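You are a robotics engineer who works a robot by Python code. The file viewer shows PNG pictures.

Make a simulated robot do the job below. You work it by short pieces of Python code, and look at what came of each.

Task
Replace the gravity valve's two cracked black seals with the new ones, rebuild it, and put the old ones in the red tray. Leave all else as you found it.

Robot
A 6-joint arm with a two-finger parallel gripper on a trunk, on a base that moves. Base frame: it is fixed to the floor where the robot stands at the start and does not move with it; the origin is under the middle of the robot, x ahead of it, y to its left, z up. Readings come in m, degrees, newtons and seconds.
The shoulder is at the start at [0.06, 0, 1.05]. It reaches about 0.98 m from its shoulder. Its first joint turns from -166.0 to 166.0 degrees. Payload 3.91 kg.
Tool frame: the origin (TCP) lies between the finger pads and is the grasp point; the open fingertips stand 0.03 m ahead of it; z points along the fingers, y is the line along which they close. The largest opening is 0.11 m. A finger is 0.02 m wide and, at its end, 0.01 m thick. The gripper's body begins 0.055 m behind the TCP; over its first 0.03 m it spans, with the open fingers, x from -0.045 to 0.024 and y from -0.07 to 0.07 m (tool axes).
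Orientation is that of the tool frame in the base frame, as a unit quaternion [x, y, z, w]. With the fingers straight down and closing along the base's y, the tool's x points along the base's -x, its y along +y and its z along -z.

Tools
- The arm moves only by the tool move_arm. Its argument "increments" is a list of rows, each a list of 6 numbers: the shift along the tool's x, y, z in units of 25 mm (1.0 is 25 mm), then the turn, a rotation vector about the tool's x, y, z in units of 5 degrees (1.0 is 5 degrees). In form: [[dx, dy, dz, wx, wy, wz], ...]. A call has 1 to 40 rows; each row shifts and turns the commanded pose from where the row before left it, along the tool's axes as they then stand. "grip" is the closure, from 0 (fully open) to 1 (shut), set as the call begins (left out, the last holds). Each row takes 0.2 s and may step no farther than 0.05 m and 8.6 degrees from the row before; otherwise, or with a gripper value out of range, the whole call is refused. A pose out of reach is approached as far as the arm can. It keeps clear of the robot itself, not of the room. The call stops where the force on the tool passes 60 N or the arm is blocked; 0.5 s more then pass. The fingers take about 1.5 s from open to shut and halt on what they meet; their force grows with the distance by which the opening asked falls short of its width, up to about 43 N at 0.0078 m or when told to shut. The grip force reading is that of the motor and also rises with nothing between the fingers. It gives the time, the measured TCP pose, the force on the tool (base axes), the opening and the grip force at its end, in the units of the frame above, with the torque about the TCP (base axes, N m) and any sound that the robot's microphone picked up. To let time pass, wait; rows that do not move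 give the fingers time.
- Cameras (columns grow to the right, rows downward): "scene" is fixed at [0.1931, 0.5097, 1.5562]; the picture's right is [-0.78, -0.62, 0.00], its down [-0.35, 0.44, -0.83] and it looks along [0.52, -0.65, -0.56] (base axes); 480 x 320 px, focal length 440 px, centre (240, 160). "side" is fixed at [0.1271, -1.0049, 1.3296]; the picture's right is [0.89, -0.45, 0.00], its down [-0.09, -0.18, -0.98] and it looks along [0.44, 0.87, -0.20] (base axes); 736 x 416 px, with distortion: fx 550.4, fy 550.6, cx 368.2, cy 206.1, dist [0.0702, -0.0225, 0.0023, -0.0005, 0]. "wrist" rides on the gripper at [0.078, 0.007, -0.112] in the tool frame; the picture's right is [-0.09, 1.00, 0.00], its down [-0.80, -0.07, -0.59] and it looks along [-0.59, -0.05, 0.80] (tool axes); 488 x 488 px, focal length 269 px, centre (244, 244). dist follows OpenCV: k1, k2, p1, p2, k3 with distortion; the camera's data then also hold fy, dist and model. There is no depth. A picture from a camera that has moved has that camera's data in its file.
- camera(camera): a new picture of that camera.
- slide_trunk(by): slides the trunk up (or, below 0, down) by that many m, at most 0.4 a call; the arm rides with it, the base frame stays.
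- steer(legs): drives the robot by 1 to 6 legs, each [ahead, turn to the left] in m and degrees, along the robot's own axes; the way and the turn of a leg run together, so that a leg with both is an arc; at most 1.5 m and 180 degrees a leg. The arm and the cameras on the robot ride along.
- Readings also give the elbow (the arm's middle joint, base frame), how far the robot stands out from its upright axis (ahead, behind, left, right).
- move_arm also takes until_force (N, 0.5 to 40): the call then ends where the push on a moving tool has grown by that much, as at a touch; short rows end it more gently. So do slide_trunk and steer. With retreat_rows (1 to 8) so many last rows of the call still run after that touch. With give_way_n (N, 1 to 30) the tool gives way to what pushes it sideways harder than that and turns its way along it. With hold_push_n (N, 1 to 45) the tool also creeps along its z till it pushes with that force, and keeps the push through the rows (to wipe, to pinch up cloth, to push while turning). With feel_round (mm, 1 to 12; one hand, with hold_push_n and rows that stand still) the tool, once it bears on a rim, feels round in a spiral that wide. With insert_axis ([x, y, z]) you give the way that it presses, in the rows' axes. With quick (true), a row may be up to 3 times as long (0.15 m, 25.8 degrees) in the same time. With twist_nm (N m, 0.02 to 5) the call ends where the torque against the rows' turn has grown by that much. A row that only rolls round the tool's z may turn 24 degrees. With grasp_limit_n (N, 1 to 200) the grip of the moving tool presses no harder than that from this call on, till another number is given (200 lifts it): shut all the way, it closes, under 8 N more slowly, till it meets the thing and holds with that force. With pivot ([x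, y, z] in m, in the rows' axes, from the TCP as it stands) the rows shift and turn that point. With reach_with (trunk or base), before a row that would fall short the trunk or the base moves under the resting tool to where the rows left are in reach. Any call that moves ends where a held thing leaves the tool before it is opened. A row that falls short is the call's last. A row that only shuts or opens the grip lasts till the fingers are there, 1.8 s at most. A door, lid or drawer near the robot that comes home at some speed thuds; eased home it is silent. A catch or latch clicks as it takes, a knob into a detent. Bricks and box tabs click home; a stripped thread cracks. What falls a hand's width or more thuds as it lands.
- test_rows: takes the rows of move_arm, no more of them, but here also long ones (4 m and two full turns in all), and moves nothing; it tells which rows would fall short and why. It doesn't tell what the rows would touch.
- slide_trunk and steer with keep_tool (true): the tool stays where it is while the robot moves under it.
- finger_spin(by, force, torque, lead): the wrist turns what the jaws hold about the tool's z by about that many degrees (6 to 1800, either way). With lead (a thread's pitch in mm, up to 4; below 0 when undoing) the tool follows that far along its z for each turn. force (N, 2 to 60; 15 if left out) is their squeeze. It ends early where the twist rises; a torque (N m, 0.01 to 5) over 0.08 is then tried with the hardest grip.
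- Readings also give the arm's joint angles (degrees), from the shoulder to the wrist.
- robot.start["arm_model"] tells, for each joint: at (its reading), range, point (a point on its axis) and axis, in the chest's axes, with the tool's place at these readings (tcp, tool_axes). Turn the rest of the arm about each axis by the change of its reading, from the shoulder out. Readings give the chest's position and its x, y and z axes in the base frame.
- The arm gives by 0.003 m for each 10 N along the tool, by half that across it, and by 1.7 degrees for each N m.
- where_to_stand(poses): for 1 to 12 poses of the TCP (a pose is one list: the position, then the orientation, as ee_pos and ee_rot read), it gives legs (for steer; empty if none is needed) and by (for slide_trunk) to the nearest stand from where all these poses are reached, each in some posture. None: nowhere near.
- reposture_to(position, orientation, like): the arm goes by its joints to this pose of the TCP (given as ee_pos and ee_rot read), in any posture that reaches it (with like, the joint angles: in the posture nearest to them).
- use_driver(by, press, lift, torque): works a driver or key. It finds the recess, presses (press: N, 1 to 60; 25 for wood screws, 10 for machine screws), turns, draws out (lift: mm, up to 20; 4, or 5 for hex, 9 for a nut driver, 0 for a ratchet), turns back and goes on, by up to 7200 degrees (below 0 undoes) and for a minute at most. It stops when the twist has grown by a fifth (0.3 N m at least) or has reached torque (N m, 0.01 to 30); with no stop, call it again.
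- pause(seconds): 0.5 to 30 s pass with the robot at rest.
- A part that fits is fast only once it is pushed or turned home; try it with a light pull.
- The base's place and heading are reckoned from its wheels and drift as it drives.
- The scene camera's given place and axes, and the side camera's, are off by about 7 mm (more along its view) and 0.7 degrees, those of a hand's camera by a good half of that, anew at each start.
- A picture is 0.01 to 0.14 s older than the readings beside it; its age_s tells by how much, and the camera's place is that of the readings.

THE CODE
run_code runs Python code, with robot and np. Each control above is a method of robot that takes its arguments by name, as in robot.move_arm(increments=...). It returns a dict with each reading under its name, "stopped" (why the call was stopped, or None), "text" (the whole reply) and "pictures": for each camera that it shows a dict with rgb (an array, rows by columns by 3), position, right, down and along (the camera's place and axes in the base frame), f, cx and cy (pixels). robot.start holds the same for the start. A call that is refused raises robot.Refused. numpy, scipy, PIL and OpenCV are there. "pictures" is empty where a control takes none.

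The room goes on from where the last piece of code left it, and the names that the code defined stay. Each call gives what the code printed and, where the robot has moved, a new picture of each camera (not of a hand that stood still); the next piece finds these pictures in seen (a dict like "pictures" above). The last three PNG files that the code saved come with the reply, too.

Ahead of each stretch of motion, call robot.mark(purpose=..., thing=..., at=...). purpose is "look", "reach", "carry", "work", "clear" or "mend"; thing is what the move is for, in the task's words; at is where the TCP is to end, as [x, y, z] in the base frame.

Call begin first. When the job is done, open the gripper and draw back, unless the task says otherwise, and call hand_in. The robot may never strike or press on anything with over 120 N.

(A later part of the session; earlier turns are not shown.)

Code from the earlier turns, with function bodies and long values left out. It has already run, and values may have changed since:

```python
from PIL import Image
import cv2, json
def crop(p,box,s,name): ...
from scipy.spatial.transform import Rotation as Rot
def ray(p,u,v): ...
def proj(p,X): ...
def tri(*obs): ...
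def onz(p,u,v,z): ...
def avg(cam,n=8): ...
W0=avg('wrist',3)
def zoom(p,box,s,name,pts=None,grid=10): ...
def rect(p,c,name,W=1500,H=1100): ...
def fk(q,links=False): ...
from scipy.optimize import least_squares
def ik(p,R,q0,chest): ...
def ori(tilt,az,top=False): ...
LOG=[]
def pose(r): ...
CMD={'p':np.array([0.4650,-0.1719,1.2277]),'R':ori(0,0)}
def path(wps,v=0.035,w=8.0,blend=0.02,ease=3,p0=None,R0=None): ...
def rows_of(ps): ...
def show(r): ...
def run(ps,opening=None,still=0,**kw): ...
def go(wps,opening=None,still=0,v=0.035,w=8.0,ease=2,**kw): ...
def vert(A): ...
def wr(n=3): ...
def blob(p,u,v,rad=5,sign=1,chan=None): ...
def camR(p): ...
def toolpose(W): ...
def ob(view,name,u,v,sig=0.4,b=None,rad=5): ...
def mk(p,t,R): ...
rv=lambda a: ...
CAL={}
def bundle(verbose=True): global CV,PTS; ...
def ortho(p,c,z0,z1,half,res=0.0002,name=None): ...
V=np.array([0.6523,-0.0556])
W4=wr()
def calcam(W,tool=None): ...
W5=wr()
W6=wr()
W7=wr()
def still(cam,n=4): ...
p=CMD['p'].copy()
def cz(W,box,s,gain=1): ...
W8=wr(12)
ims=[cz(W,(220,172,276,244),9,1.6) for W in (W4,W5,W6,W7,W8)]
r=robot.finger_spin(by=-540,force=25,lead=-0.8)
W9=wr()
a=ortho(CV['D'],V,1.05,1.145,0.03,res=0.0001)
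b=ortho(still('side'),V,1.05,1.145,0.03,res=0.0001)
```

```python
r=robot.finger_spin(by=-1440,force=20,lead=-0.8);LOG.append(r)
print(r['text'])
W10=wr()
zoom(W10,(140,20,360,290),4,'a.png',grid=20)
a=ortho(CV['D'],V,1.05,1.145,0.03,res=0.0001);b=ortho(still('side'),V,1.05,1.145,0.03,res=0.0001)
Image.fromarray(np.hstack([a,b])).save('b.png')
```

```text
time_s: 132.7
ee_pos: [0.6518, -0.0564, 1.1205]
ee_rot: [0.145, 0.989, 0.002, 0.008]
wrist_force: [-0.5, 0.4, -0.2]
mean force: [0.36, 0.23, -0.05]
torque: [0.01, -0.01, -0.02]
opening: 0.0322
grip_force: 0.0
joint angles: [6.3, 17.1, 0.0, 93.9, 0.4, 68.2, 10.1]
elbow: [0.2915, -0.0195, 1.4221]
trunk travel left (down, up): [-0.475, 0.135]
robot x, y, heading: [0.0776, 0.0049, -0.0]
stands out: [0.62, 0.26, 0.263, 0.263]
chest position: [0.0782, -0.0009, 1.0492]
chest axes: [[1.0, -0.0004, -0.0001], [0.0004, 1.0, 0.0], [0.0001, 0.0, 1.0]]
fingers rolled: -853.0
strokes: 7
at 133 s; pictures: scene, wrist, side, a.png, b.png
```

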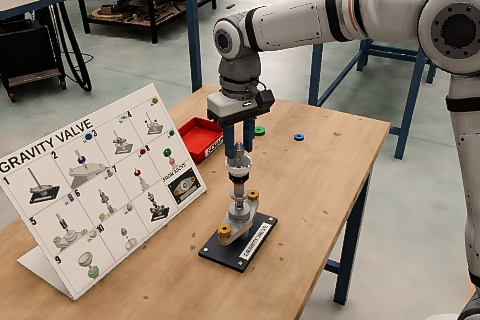

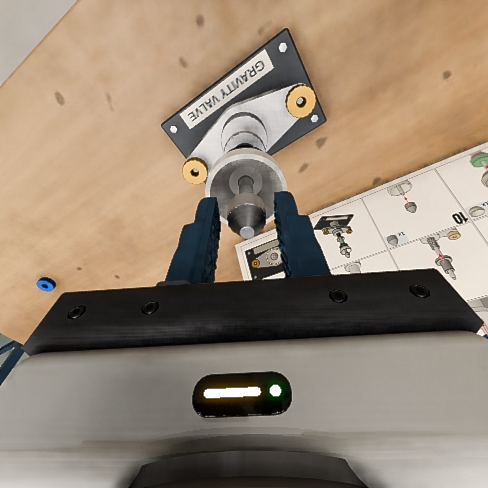

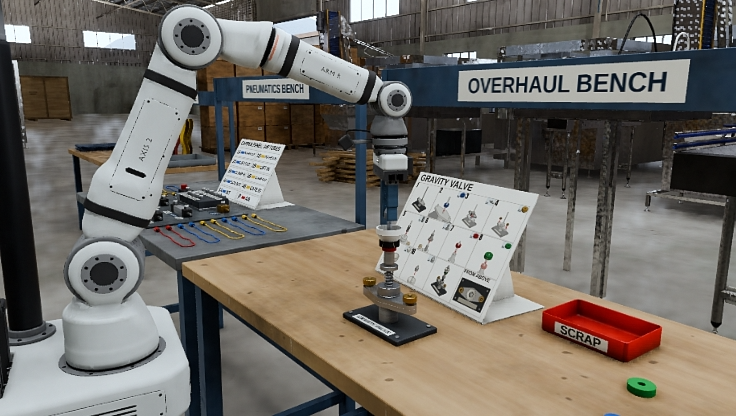

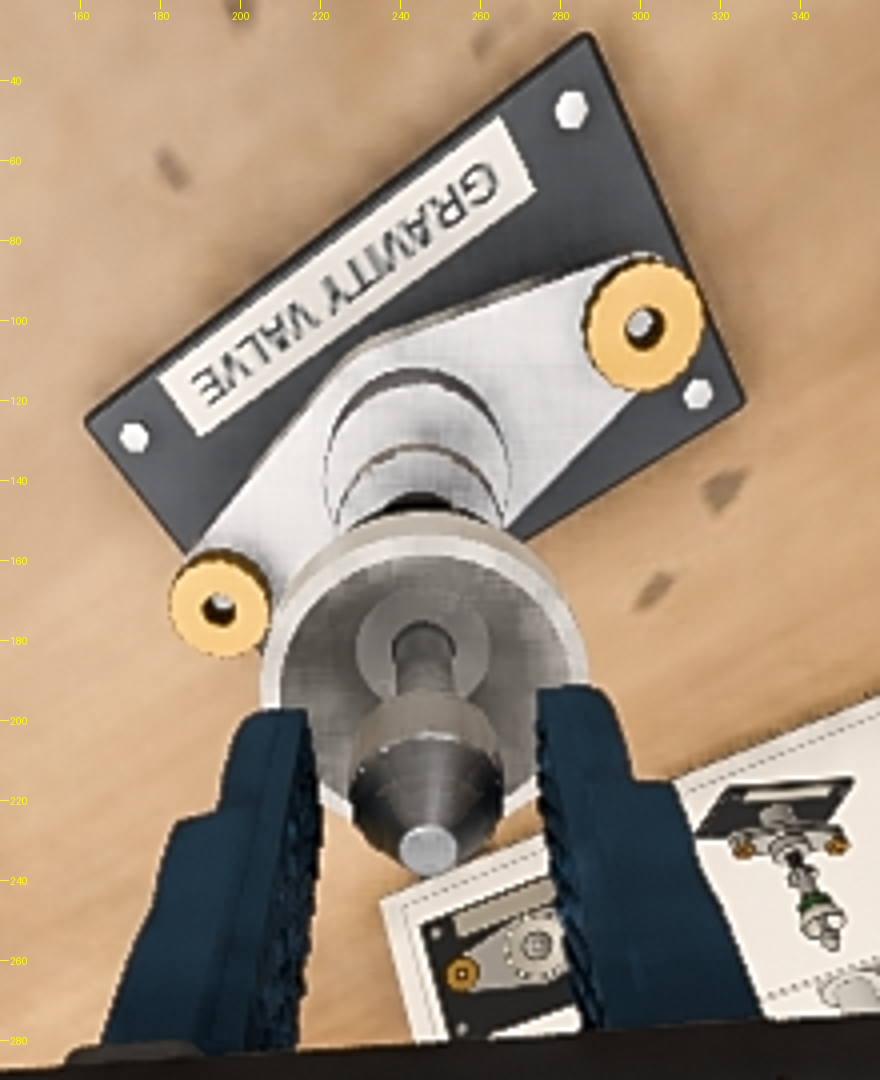

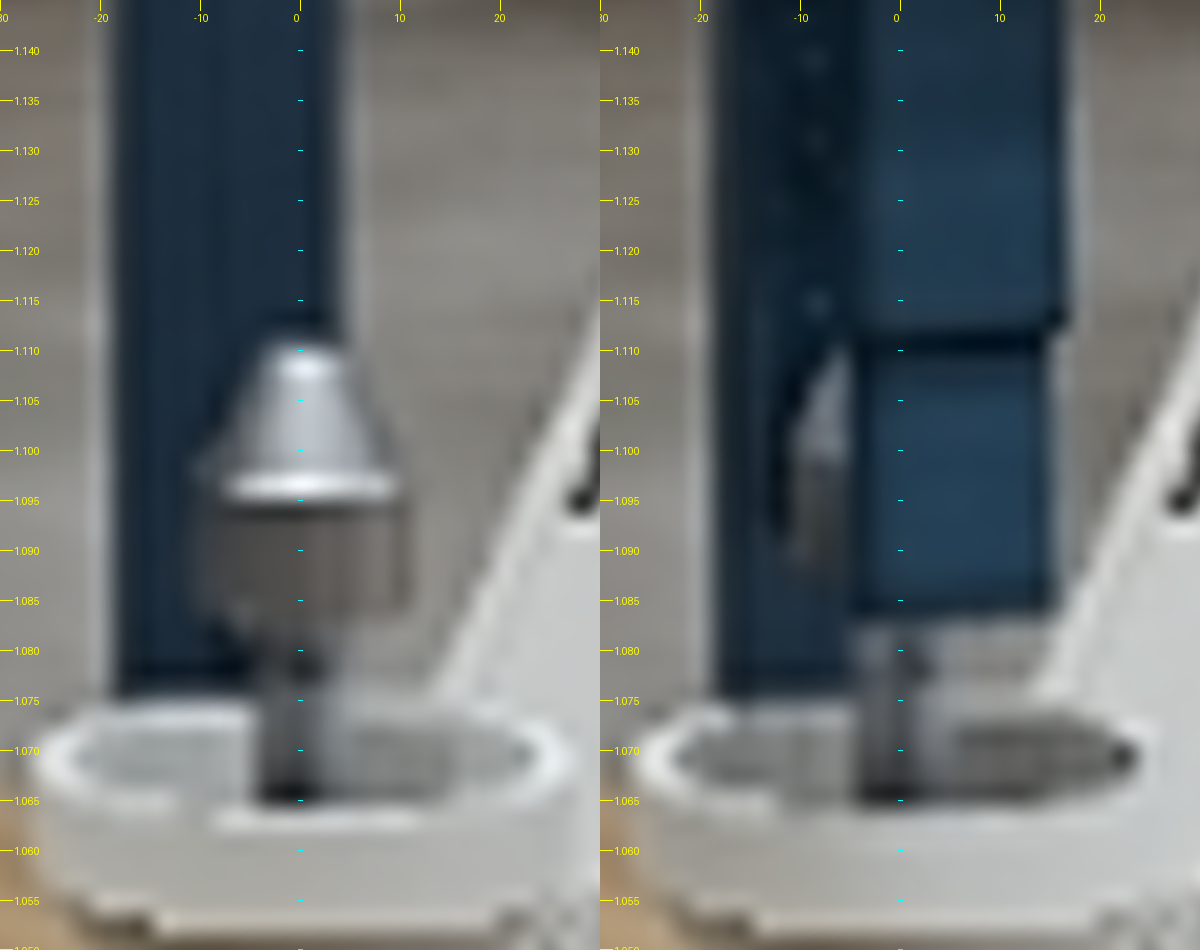

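```python
LM={'sFL':(1,0.0045),'sBL':(1,0.0045),'sBR':(1,0.0045),'sFR':(1,0.0045),'k1':(-1,0.006),'k2':(-1,0.006),'k3':(-1,0.007)}
def occluded(u,v,op):
    if v>284-(u-60)*0.06-8 or u<8 or u>480 or v<8: return True
    h=op/2*1780
    if v>183 and h-8<abs(u-246)<h+28+(v-190)*0.55: return True
    return False
def find_lm(W,c,skip=()):
    out=[]
    for n,(b,rr) in LM.items():
        if n in skip or n not in PTS: continue
        d=(PTS[n]-c['position'])@c['along']
        if d<0.05: continue
        u,v=proj(c,PTS[n])[0]
        if occluded(u,v,W['open']): continue
        rad=rr*269/d+2
        try: u2,v2=blob(W,u,v,rad,b)
        except Exception: continue
        g=W['rgb'].astype(float).mean(2);iu,iv=int(u2),int(v2)
        ring=np.array([g[int(np.clip(v2+rad*np.sin(a),0,487)),int(np.clip(u2+rad*np.cos(a),0,487))] for a in np.arange(0,6.28,0.4)])
        con=(g[iv-1:iv+2,iu-1:iu+2].mean()-np.median(ring))*b
        if np.hypot(u2-u,v2-v)<3 and con>(40 if b>0 else 12) and (np.max((ring-np.median(ring))*b)<0.55*con): out.append((n,u2,v2))
    return out
def fkpose(q):
    p,R=fk(q);Rc=rv([0,0,0.0004]);return Rc@p+CH,Rc@R
CH=np.array([0.0788,-0.0006,1.0495])
def refine(W,extra=(),skip=(),verbose=True):
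    p0,R0=toolpose(W);pf,Rf=fkpose(W['q'])
    o=find_lm(W,calcam(W),skip)+list(extra)
    def f(x):
        c=calcam(W,(p0+x[:3],rv(x[3:])@R0));res=[x[:3]/0.0006,x[3:]/0.0015]
        for n,u,v in o: res.append((proj(c,PTS[n])[0]-[u,v])/0.3)
        return np.concatenate(res)
    s=least_squares(f,np.zeros(6),loss='soft_l1',x_scale=0.001);x=s.x
    W['tool']=(p0+x[:3],rv(x[3:])@R0);W['cam']=calcam(W,W['tool']);W['lm']=o
    if verbose: print('lm',[a[0] for a in o],'rms',np.sqrt(np.mean(s.fun[6:]**2))*0.3 if o else None,'tool',W['tool'][0],'vs read',(x[:3]*1000).round(1),'vs fk',((W['tool'][0]-pf)*1000).round(1),'vs cmd',((W['tool'][0]-CMD['p'])*1000).round(1),np.degrees(Rot.from_matrix(W['tool'][1]@CMD['R'].T).as_rotvec()).round(2))
    return W['tool']
for nm,W,tp in (('W5',W5,(246.9,231.3)),('W6',W6,(247,232)),('W7',W7,(247,232)),('W8',W8,(247.2,231.5)),('W9',W9,(247.3,231.7)),('W10',W10,(247.5,232.2))):
    refine(W);o,d=ray(W['cam'],*tp)
    t=((V-o[:2])@d[:2])/(d[:2]@d[:2]);print(nm,'tip z',(o+t*d),W['tool'][1][:,2])
```

```text
lm ['sFL', 'sBL', 'sBR', 'k1'] rms 0.10223750416772913 tool [ 0.6523 -0.0561  1.1162] vs read [-0.2  0.2 -0.3] vs fk [ 0.1 -0.4  1. ] vs cmd [-1.2 -0.5 -1.1] [  0.31   0.18 150.03]
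W5 tip z [ 0.6526 -0.0558  1.1109] [-0.0044 -0.0013 -1.    ]
lm ['sFL', 'sBL', 'sFR', 'k1', 'k2', 'k3'] rms 0.10652433281083845 tool [ 0.6522 -0.0557  1.116 ] vs read [-0.4 -0.2 -0.2] vs fk [-0.5  0.4  0.5] vs cmd [-1.3 -0.1 -1.3] [  -0.09   -0.17 -149.85]
W6 tip z [ 0.6523 -0.0556  1.1108] [-0.0005 -0.0024 -1.    ]
lm ['sFL', 'sBR', 'sFR', 'k1', 'k2'] rms 0.16633673996356743 tool [ 0.652  -0.0564  1.116 ] vs read [ 0.2 -0.2  0. ] vs fk [-0.1 -0.6 -0.3] vs cmd [-1.5 -0.8 -1.3] [0.09 0.02 0.31]
W7 tip z [ 0.6519 -0.0556  1.1097] [-0.0004  0.0015 -1.    ]
lm ['sBR', 'sFR', 'k1', 'k2'] rms 0.1439247113776535 tool [ 0.6522 -0.0563  1.1164] vs read [ 0.3 -0.1  0. ] vs fk [ 0.2 -0.5  0.6] vs cmd [-1.3 -0.7 -0.9] [ 0.06  0.39 -0.07]
W8 tip z [ 0.652  -0.0556  1.1097] [-0.0068  0.0011 -1.    ]
lm ['sFL', 'sBR', 'sFR', 'k1', 'k2'] rms 0.16115209919575885 tool [ 0.6519 -0.056   1.1175] vs read [ 0.5  0.1 -0. ] vs fk [-0.5 -0.1 -0. ] vs cmd [-1.6 -0.4  0.2] [ 0.03 -0.3   0.25]
W9 tip z [ 0.6517 -0.0556  1.1115] [ 0.0053  0.0005 -1.    ]
lm ['sFL', 'sBL', 'sFR', 'k1', 'k2', 'k3'] rms 0.08958693687885019 tool [ 0.6515 -0.056   1.1191] vs read [-0.1  0.4 -0.2] vs fk [ 0.1 -0.3  0.5] vs cmd [-2.  -0.4  1.8] [   1.01   -0.43 -106.61]
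W10 tip z [ 0.6522 -0.0558  1.1133] [ 0.016   0.0038 -0.9999]
at 133 s; pictures: none, as the robot has not moved
```

```python
V=np.array([0.6522,-0.0557])
def sync(W): CMD['p'],CMD['R']=W['tool'][0].copy(),W['tool'][1].copy()
sync(W10)
def ramp(total,step,ease=True):
    """cumulative fractions with eased ends, no step over 'step'"""
    n=int(np.ceil(abs(total)/step-1e-9))+1;w=np.ones(n);w[0]=w[-1]=0.5
    return np.cumsum(w)/w.sum()
def spin(A0,A1,dz=0,step=22,**kw):
    p=CMD['p'].copy();R=CMD['R'].copy()
    return run([(p+[0,0,dz*f],rv([0,0,np.radians((A1-A0)*f)])@R) for f in ramp(A1-A0,step)],**kw)
A=np.degrees(np.arctan2(CMD['R'][1,0],CMD['R'][0,0]));print(A)
ps=[(np.array([*V,1.119]),vert(A-6))]+[(np.array([*V,1.119]),vert(A-6+(14-A+6)*f)) for f in ramp(A-20,22)]
r=run(ps)
r=run([],opening=0,still=1,grasp_limit_n=22)
r=spin(14,334,dz=0.0018,still=2)
W11=wr();refine(W11)
zoom(W11,(180,140,320,270),6,'a.png',grid=10)
```

```text
163.38546228725951
t 134.9 p [ 0.6522 -0.056   1.1207] dp_mm [ 0.  -0.3  1.7] dR [ 0.09  0.24 -0.22] F [0.6, 0.3, 0.1] T [0.02, -0.04, 0.01] open 0.0322 gf 0.0 q [6.2, 17.6, 0.0, 93.0, 0.2, 69.4, 159.8] stopped None
   | joints allow a turn about the tool's z of: [10.0, -330.0]
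t 136.2 p [ 0.6523 -0.0563  1.1207] dp_mm [ 0.1 -0.6  1.7] dR [ 0.1   0.13 -0.11] F [1.1, 1.3, -0.3] T [0.01, -0.04, -0.01] open 0.0208 gf 19.7 q [6.3, 17.6, 0.0, 93.1, 0.2, 69.4, 159.7] stopped None
   | mean force: [0.09, 0.07, -0.06]
   | joints allow a turn about the tool's z of: [10.0, -330.0]
t 139.9 p [ 0.6523 -0.0546  1.1222] dp_mm [0.1 1.1 1.4] dR [-0.09  0.14  0.23] F [0.7, 0.3, -1.7] T [-0.02, -0.02, -0.01] open 0.0208 gf 20.7 q [6.0, 17.7, 0.0, 92.6, -0.1, 69.9, -160.3] stopped None
   | mean force: [0.25, -0.02, -0.38]
   | joints allow a turn about the tool's z of: [330.0, -10.0]
lm ['sBL', 'sBR', 'sFR', 'k2', 'k3'] rms 0.1736775571843297 tool [ 0.6525 -0.0554  1.1218] vs read [ 0.3 -0.1 -0.3] vs fk [-0.3 -0.6  0.5] vs cmd [0.3 0.3 1. ] [-0.15  0.13  0.3 ]
at 140 s; pictures: scene, wrist, side, a.png
```

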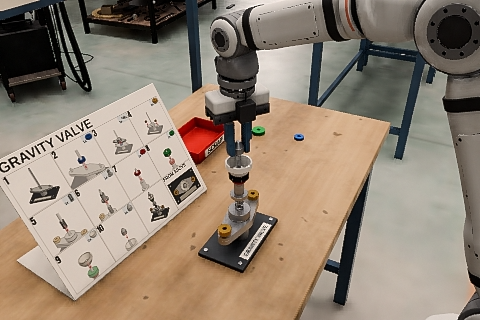

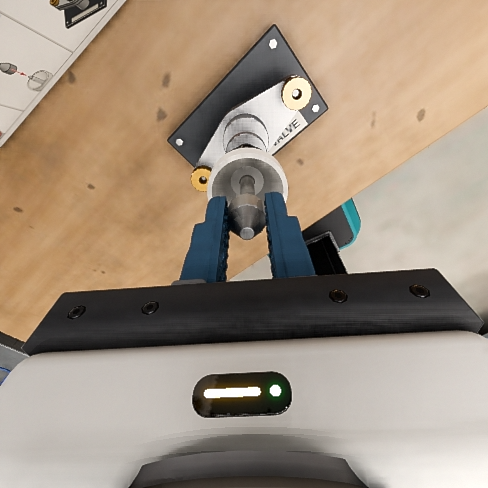

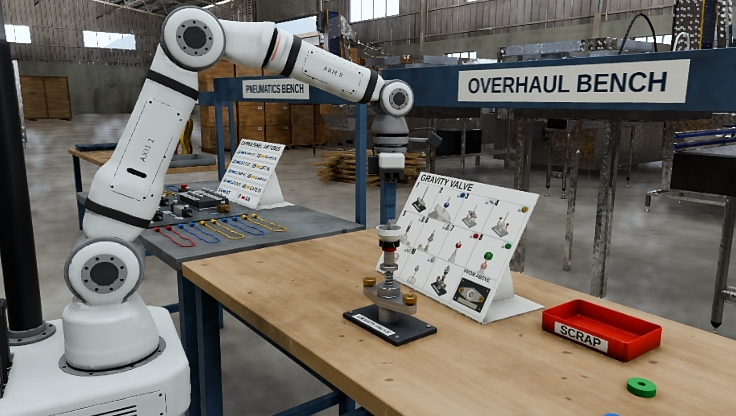

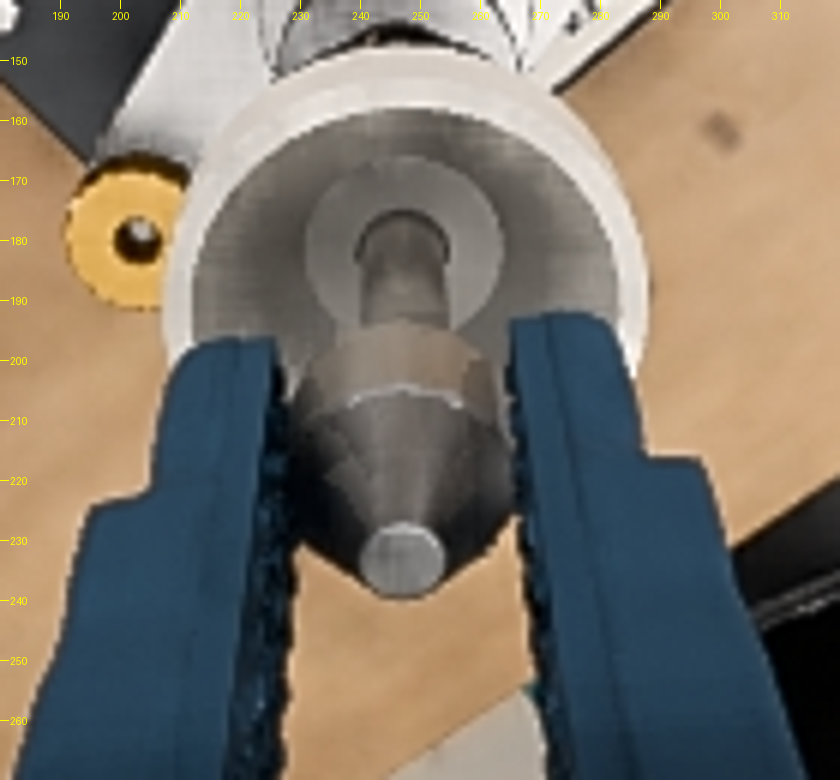

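```python
p=CMD['p'].copy()
robot.mark(purpose='carry',thing="valve's tip",at=[*V,1.135])
r=run([(p+[0,0,d],CMD['R']) for d in (0.002,0.005,0.009,0.014)],until_force=6)
W12=wr();refine(W12)
zoom(W12,(180,140,320,270),6,'a.png',grid=10)
```

```text
t 141.1 p [ 0.6528 -0.0549  1.1342] dp_mm [ 0.6  0.8 -0.6] dR [-0.09  0.14  0.12] F [0.9, 0.2, -0.5] T [-0.01, 0.0, 0.01] open 0.0208 gf 19.6 q [6.1, 17.1, 0.0, 91.2, -0.1, 71.8, -160.2] stopped None
   | joints allow a turn about the tool's z of: [330.0, -10.0]
lm ['sBL', 'sBR', 'sFR', 'k2', 'k3'] rms 0.1647974217286305 tool [ 0.6524 -0.0559  1.1351] vs read [-0.2 -0.4  0.2] vs fk [ 0.1 -0.2 -0.5] vs cmd [ 0.2 -0.2  0.3] [-0.17  0.2   0.17]
at 141 s; pictures: scene, wrist, side, a.png
```

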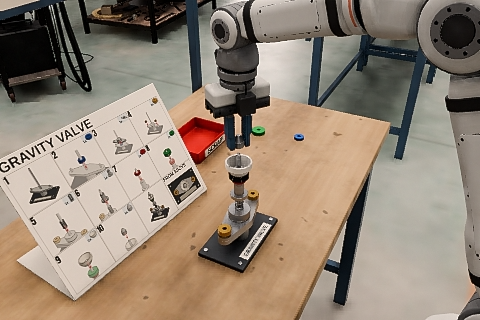

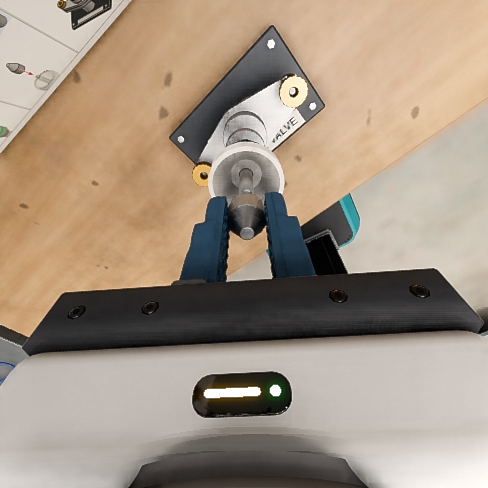

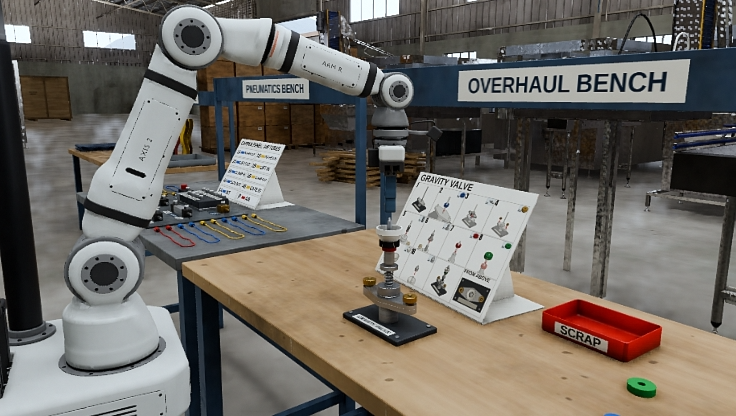

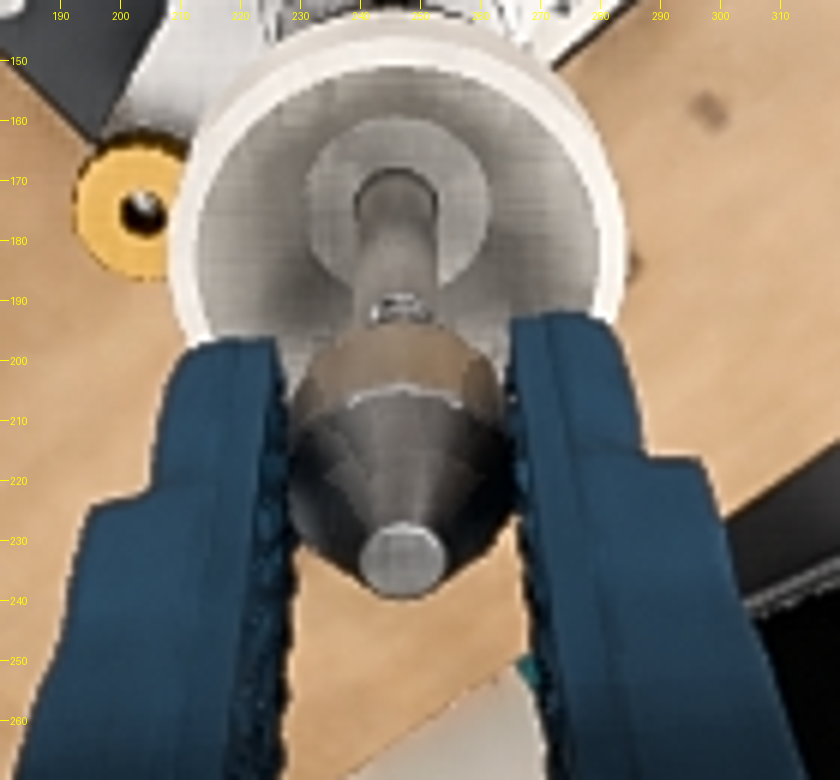

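```python
def hit_tool(W,u,v,axis,val):
    c=mk(W0,CAL['t'],CAL['R']);o,d=ray(c,u,v);return o+d*(val-o[axis])/d[axis]
print('tip top in tool',hit_tool(W12,247.1,233,2,0.0055),'body corners',hit_tool(W12,63,293,0,0.024),hit_tool(W12,436,268,0,0.024),hit_tool(W12,22,350,0,0.024),hit_tool(W12,484,332,0,0.024))
PARK={'tip':np.array([0.765,-0.225]),'cup':np.array([0.785,-0.30]),'red':np.array([0.69,-0.225]),'sleeve':np.array([0.71,-0.28]),'spring':np.array([0.73,-0.335]),
      'nR':np.array([0.575,-0.18]),'nL':np.array([0.545,0.0]),'bonnet':np.array([0.61,-0.295])}
T=PARK['tip']
robot.mark(purpose='carry',thing="valve's tip",at=[*T,0.893])
r=go([([0.66,-0.067,1.145],vert(325)),([0.74,-0.185,1.10],vert(260)),([*T,0.96],vert(175)),([*T,0.903],vert(160))],ease=3)
W13=wr();refine(W13)
zoom(W13,(0,0,488,300),3,'a.png',grid=20)
```

```text
tip top in tool [-0.0009  0.0001  0.0055] body corners [ 0.024  -0.0531 -0.0568] [ 0.024   0.0539 -0.0566] [ 0.024  -0.0527 -0.0755] [ 0.024   0.0523 -0.0773]
t 146.7 p [ 0.7671 -0.2244  0.901 ] dp_mm [ 2.1  0.6 -2. ] dR [-0.03  0.47  0.08] F [-0.5, -0.3, -1.2] T [0.0, 0.0, -0.01] open 0.0208 gf 20.3 q [19.7, 50.9, 0.0, 71.3, -0.1, 58.1, 0.4] stopped None
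   | joints allow a turn about the tool's z of: [170.0, -170.0]
lm [] rms None tool [ 0.7663 -0.2242  0.9015] vs read [0. 0. 0.] vs fk [ 0.2  1.  -1. ] vs cmd [ 1.3  0.8 -1.5] [0.06 0.39 0.02]
at 147 s; pictures: scene, wrist, side, a.png
```

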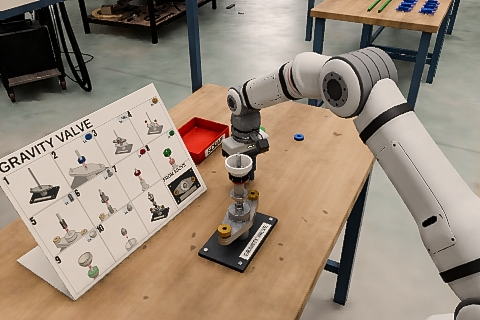

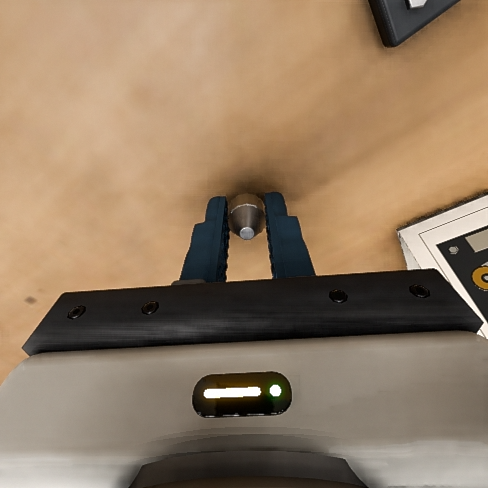

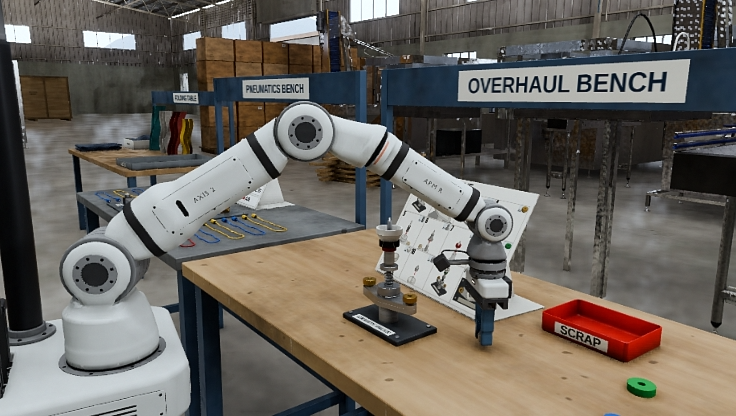

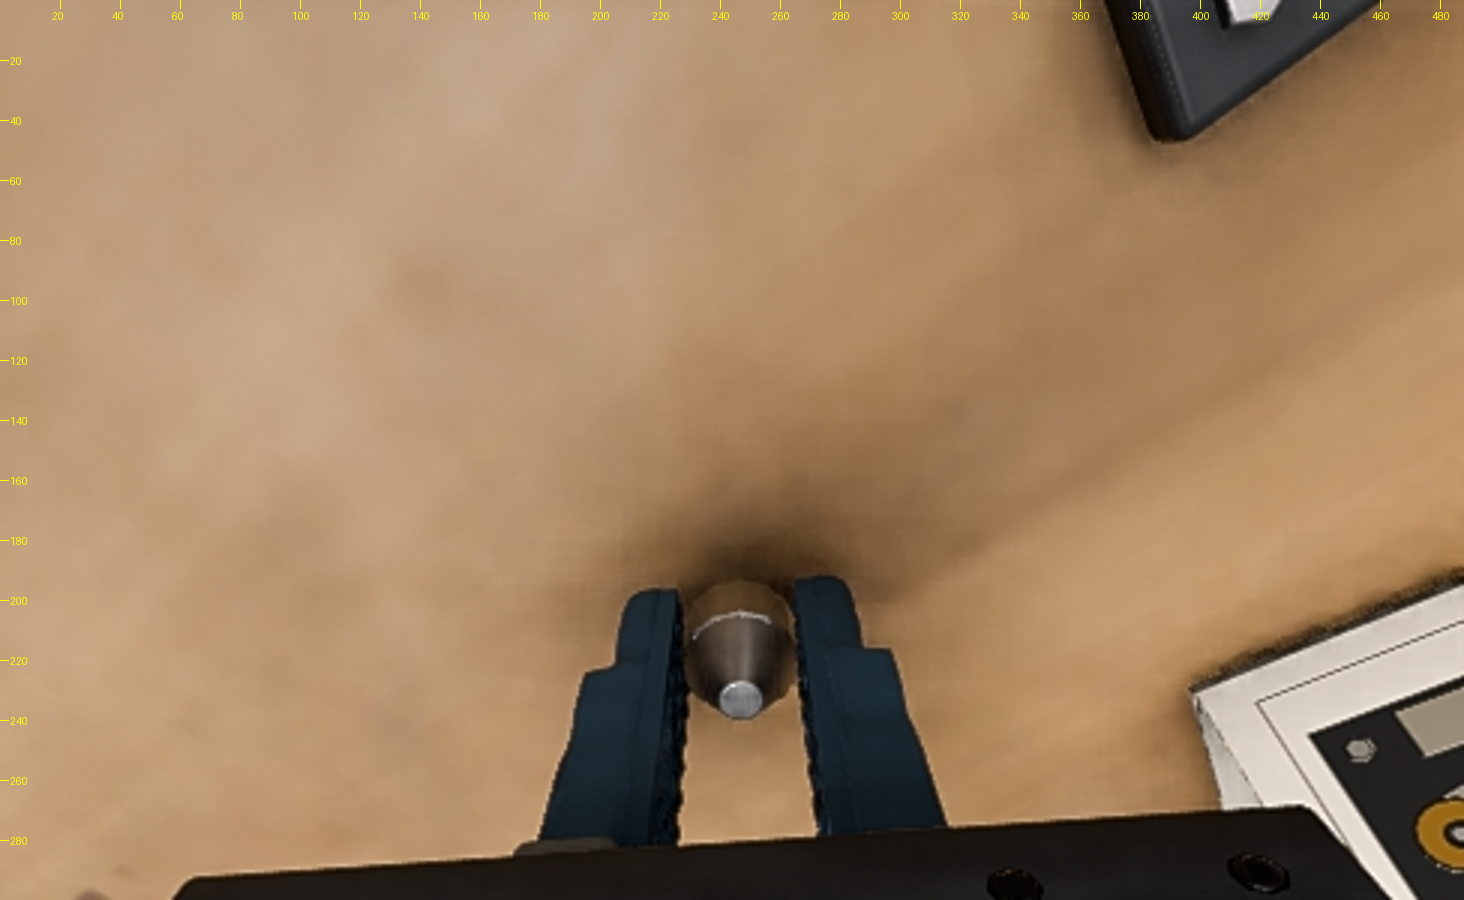

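```python
def lower(dist,F=3.0,step=0.002,**kw):
    p=CMD['p'].copy();R=CMD['R'].copy();n=int(np.ceil(abs(dist)/step))
    r=run([(p-[0,0,dist*(i+1)/n],R) for i in range(n)],until_force=F,**kw)
    if r['stopped']:
        zf=fkpose(r['joint angles'])[0][2];CMD['p']=np.array([p[0],p[1],(zf+r['ee_pos'][2])/2]);r['cmd']=(CMD['p'].copy(),R)
        print('   touch z',CMD['p'][2].round(4))
    return r
r=lower(0.016)
PUT={'tip':dict(cmd=r['cmd'],r=r)}
r=run([],opening=0.036,still=1)
W14=wr();refine(W14);PUT['tip']['W']=W14
zoom(W14,(180,140,320,270),6,'a.png',grid=10)
```

```text
t 148.9 p [ 0.7643 -0.2268  0.8909] dp_mm [-0.7 -1.8  3.9] dR [ 0.02  0.11 -0.04] F [-0.5, -0.2, 1.0] T [0.05, -0.01, -0.01] open 0.0208 gf 20.0 q [19.8, 51.7, 0.0, 71.8, 0.0, 56.8, 0.2] stopped stopped in row 8: the force on the tool changed by as much as was asked; the commanded pose now lies on the row's line, as far along as the tool got
   | joints allow a turn about the tool's z of: [170.0, -170.0]
   | stopped in row 8: the force on the tool changed by as much as was asked; the commanded pose now lies on the row's line, as far along as the tool got
   touch z 0.8906
t 149.5 p [ 0.7643 -0.227   0.8909] dp_mm [-0.7 -2.   0.3] dR [ 0.02  0.11 -0.04] F [-0.1, -1.5, 1.3] T [0.01, -0.01, -0.03] open 0.0357 gf 0.0 q [19.8, 51.7, 0.0, 71.7, 0.0, 56.8, 0.2] stopped None
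   | mean force: [-0.21, 0.04, 1.09]
   | joints allow a turn about the tool's z of: [170.0, -170.0]
lm [] rms None tool [ 0.7645 -0.2264  0.8905] vs read [0. 0. 0.] vs fk [-1.3 -0.4 -0.4] vs cmd [-0.5 -1.4 -0.1] [ 0.05  0.2  -0.03]
at 150 s; pictures: scene, wrist, side, a.png
```

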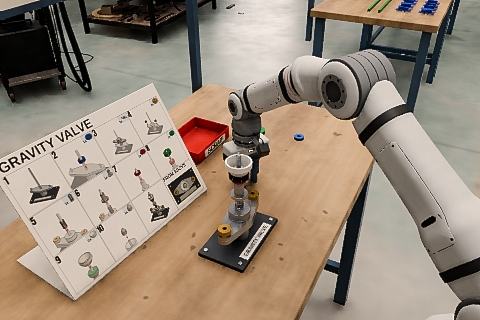

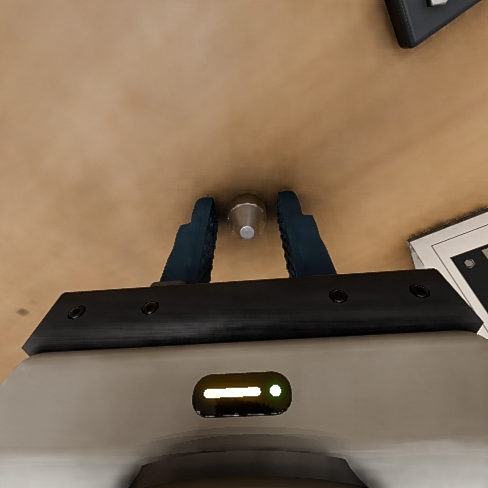

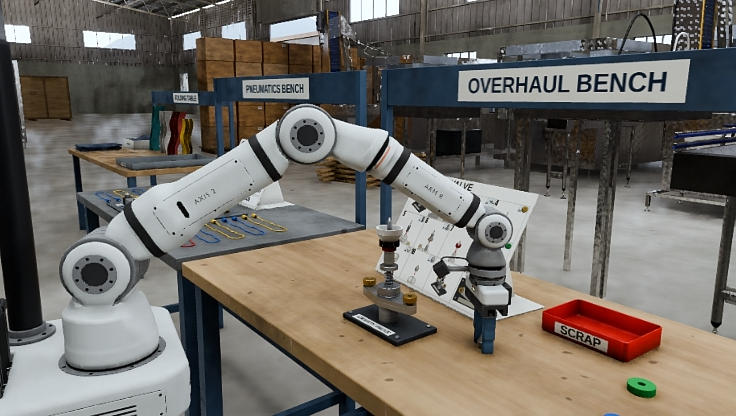

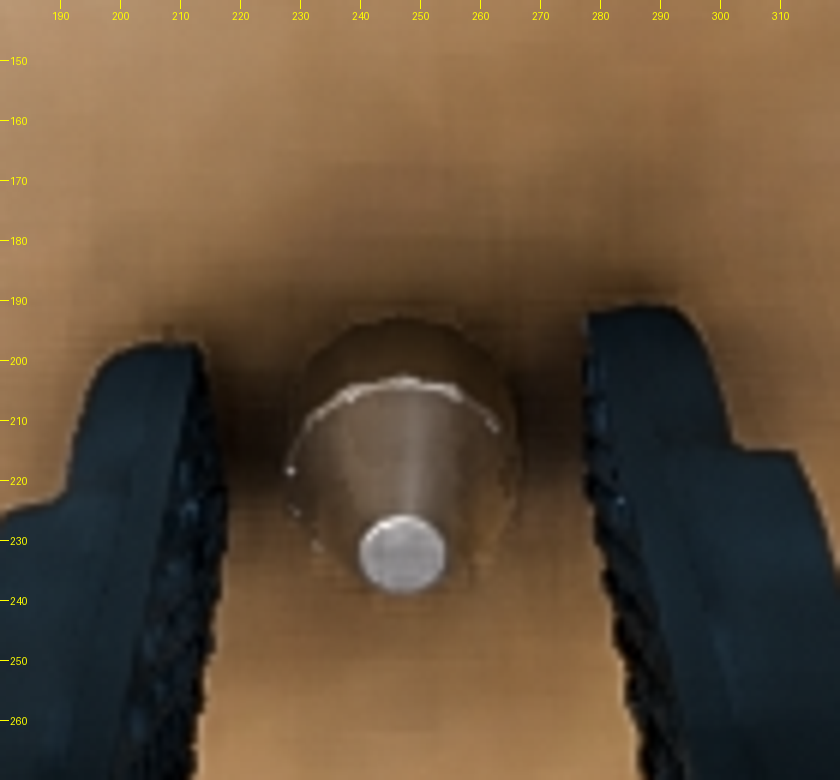

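```python
TZ=0.8605
def cyl(c,r,z0,z1,n=16):
    zs=np.linspace(z0,z1,max(2,int((z1-z0)/0.004)+1));a=np.linspace(0,2*np.pi,n,endpoint=False)
    return np.array([[c[0]+r*np.cos(t),c[1]+r*np.sin(t),z] for z in zs for t in a])
NL=np.array([0.6401,0.0079]);NR=np.array([0.6642,-0.1192]);U=(NL-NR)/np.linalg.norm(NL-NR);N=np.array([U[1],-U[0]])
def rhomb(c,z0,z1,U=U):
    Nn=np.array([U[1],-U[0]]);out=[]
    for s in np.linspace(-0.078,0.078,40):
        w=0.029-0.017*min(abs(s),0.066)/0.066
        for t in np.linspace(-w,w,7):
            for z in (z0,z1): out.append([*(c+s*U+t*Nn),z])
    return np.array(out)
def quad(a,b,c,d,n=25):
    a,b,c,d=map(np.array,(a,b,c,d));s=np.linspace(0,1,n)
    return np.array([(a*(1-u)+b*u)*(1-v)+(d*(1-u)+c*u)*v for u in s for v in s])
cBL=np.array([0.793,0.277,0.862]);cBR=PTS['cardBR'];cTR=PTS['cardTR']
tr=[np.array(x) for x in ([0.926,-0.211],[0.9526,-0.382],[1.073,-0.362],[1.046,-0.191])]
OB={'rod':cyl(V,0.0045,0.92,1.093,8),'flange':rhomb(V,0.91,0.920),'bonnet':np.vstack([rhomb(V,0.92,0.928),cyl(V,0.023,0.928,0.947)]),
 'nL':cyl(NL,0.0135,0.93,0.944),'nR':cyl(NR,0.0135,0.93,0.944),'spring':cyl(V,0.009,0.947,0.983),'sleeve':np.vstack([cyl(V,0.018,0.983,0.99),cyl(V,0.0105,0.99,1.022)]),
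 'red':cyl(V,0.014,1.022,1.031),'old1':cyl(V,0.021,1.031,1.043),'cup':np.vstack([cyl(V,0.027,1.058,1.069),cyl(V,0.02,1.048,1.052)]),'tip':cyl(PARK['tip'],0.0105,TZ,TZ+0.025),
 'card':quad(cBL,cBR,cTR,cTR+cBL-cBR),'plate':quad([0.586,0.02,0.871],[0.617,-0.153,0.871],[0.718,-0.132,0.871],[0.687,0.04,0.871],12),
 'tray':np.vstack([quad([*tr[i],TZ],[*tr[(i+1)%4],TZ],[*tr[(i+1)%4],0.899],[*tr[i],0.899],20) for i in range(4)])}
def boxes(op):
    h=op/2;B={'body':([-0.024,-0.054,-0.107],[0.024,0.054,-0.055]),'back':([-0.045,-0.022,-0.095],[-0.024,0.022,-0.055]),'flange':([-0.036,-0.036,-0.17],[0.036,0.036,-0.107]),
      'cam':([0.066,-0.02,-0.142],[0.106,0.034,-0.102]),'bracket':([0.03,-0.015,-0.15],[0.07,0.025,-0.117]),'wrist':([-0.05,-0.05,-0.255],[0.05,0.05,-0.17])}
    for s in (1,-1):
        for nm,t,z0,z1 in (('ftip',0.0115,0.003,0.030),('fing',0.019,-0.055,0.003)):
            B[nm+str(s)]=([-0.0100,min(s*h,s*(h+t)),z0],[0.0100,max(s*h,s*(h+t)),z1])
    return B
def clear(ps,op,skip=(),top=3,sub=2):
    res={};B=boxes(op);prev=(CMD['p'],CMD['R']);allp=[]
    for q in ps:
        for f in np.arange(1,sub+1)/sub: allp.append((prev[0]*(1-f)+q[0]*f,prev[1]@rv(Rot.from_matrix(prev[1].T@q[1]).as_rotvec()*f)))
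        prev=q
    for i,(p,R) in enumerate(allp):
        for on,X in OB.items():
            if on in skip: continue
            Y=(X-p)@R
            for bn,(lo,hi) in B.items():
                d=np.linalg.norm(np.maximum(np.maximum(lo-Y,Y-hi),0),axis=1).min()
                if d<res.get(on,(9,))[0]: res[on]=(d,bn,i//sub)
        for bn,(lo,hi) in B.items():
            d=p[2]+np.minimum(R[2]*lo,R[2]*hi).sum()-TZ
            k='table_f' if bn.startswith('ftip') else 'table'
            if d<res.get(k,(9,))[0]: res[k]=(d,bn,i//sub)
    print('clear',[(k,round(v[0]*1000,1),v[1],v[2]) for k,v in sorted(res.items(),key=lambda a:a[1][0])[:top+2]],'rows',len(ps))
def joints(ps,q=None):
    q=np.array(LOG[-1]['joint angles']) if q is None else q;Q=[];E=0
    for p,R in ps:
        q,e=ik(p,R,q,CH);Q.append(q);E=max(E,e)
    Q=np.array(Q);print('q min',Q.min(0).round(0),'max',Q.max(0).round(0),'end',Q[-1].round(0),'maxstep',np.abs(np.diff(Q,axis=0)).max().round(0) if len(Q)>1 else 0,'err',round(E,4))
    return Q
CORN=np.array([-0.0094,0,0.030])
def tg(xy,zc,az=20,ahead=0.002,tilt=55):
    R=ori(tilt,az,True);a=np.radians(az)
    return np.array([xy[0]+ahead*np.cos(a),xy[1]+ahead*np.sin(a),zc])-R@CORN,R
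def back(g,d): return g[0]-d*g[1][:,2],g[1]
def up(g,d): return g[0]+[0,0,d],g[1]
AZ=22
gcup=tg(V,1.048,AZ,0.006);print(gcup[0])
p=CMD['p'].copy()
wps=[(p+[0,0,0.04],vert(160)),([0.70,-0.215,1.02],ori(12,105,True)),([0.60,-0.15,1.11],ori(38,50,True)),back(gcup,0.06)]
ps=path(wps,ease=3);clear(ps,0.07,skip=('tip',));clear(ps[:5],0.07);Q=joints(ps)
print(robot.test_rows(increments=rows_of(ps))['text'])
```

```text
[ 0.64   -0.0606  1.0729]
clear [('table_f', np.float64(3.3), 'ftip1', 0), ('table', np.float64(30.3), 'fing1', 0), ('cup', np.float64(31.7), 'ftip-1', 22), ('rod', np.float64(42.6), 'ftip-1', 20), ('old1', np.float64(52.3), 'ftip-1', 21)] rows 23
clear [('table_f', np.float64(3.3), 'ftip1', 0), ('tip', np.float64(24.3), 'ftip1', 1), ('table', np.float64(30.3), 'fing1', 0), ('card', np.float64(56.9), 'fing1', 0), ('nR', np.float64(58.1), 'cam', 0)] rows 5
q min [20. -0.  0. 72.  0. 37.  0.] max [ 32.  51.   0. 133.  86.  72.  73.] end [ 25.  -0.   0. 133.  86.  37.  63.] maxstep 10.0 err 0.0
every row is in reach
at 150 s; pictures: scene, wrist, side
```

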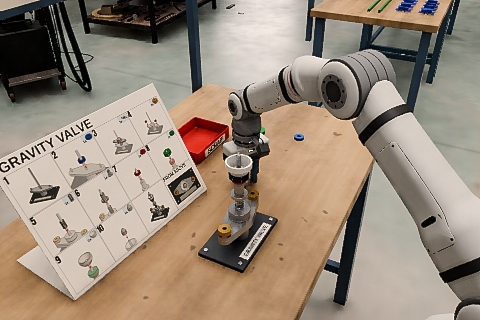

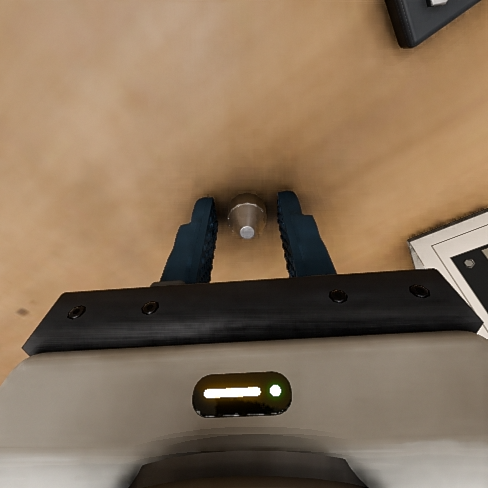

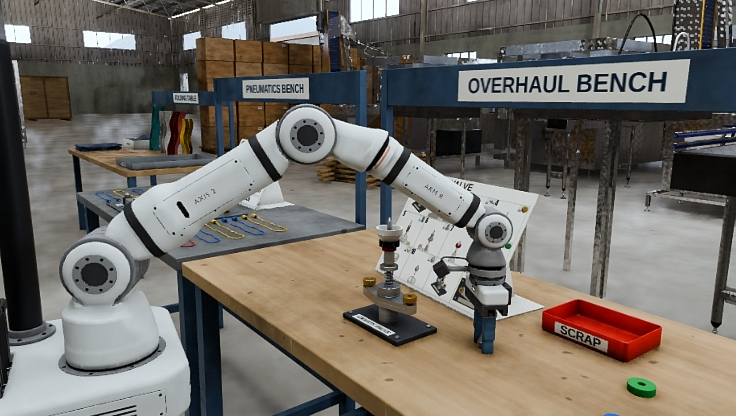

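```python
wps[0]=(p+[0,0,0.04],vert(160),0.016)
ps=path(wps,ease=3);clear(ps[:6],0.05)
robot.mark(purpose='reach',thing="valve's white cup",at=list(gcup[0]))
r=run(ps,opening=0.072)
W15=wr();refine(W15)
zoom(W15,(0,0,488,300),3,'a.png',grid=20)
ortho(still('side'),V,1.02,1.11,0.04,res=0.0001,name='b.png')
```

```text
clear [('table_f', np.float64(1.5), 'ftip1', 0), ('tip', np.float64(14.5), 'ftip1', 2), ('table', np.float64(28.5), 'fing1', 0), ('nR', np.float64(56.5), 'cam', 0), ('cup', np.float64(62.3), 'cam', 5)] rows 6
t 154.9 p [ 0.5933 -0.0796  1.1097] dp_mm [-1.1 -0.5  2.4] dR [-0.18  0.16 -0.25] F [0.1, 0.7, 0.8] T [-0.01, 0.0, 0.01] open 0.0719 gf 0.0 q [25.3, -0.4, 0.0, 133.2, 85.6, 36.9, 63.6] stopped None
   | joints allow a turn about the tool's z of: [110.0, -230.0]
lm [] rms None tool [ 0.5939 -0.08    1.1094] vs read [0. 0. 0.] vs fk [-0.6  0.2  1.5] vs cmd [-0.5 -1.   2.1] [-0.17  0.17 -0.23]
at 155 s; pictures: scene, wrist, side, a.png, b.png
```

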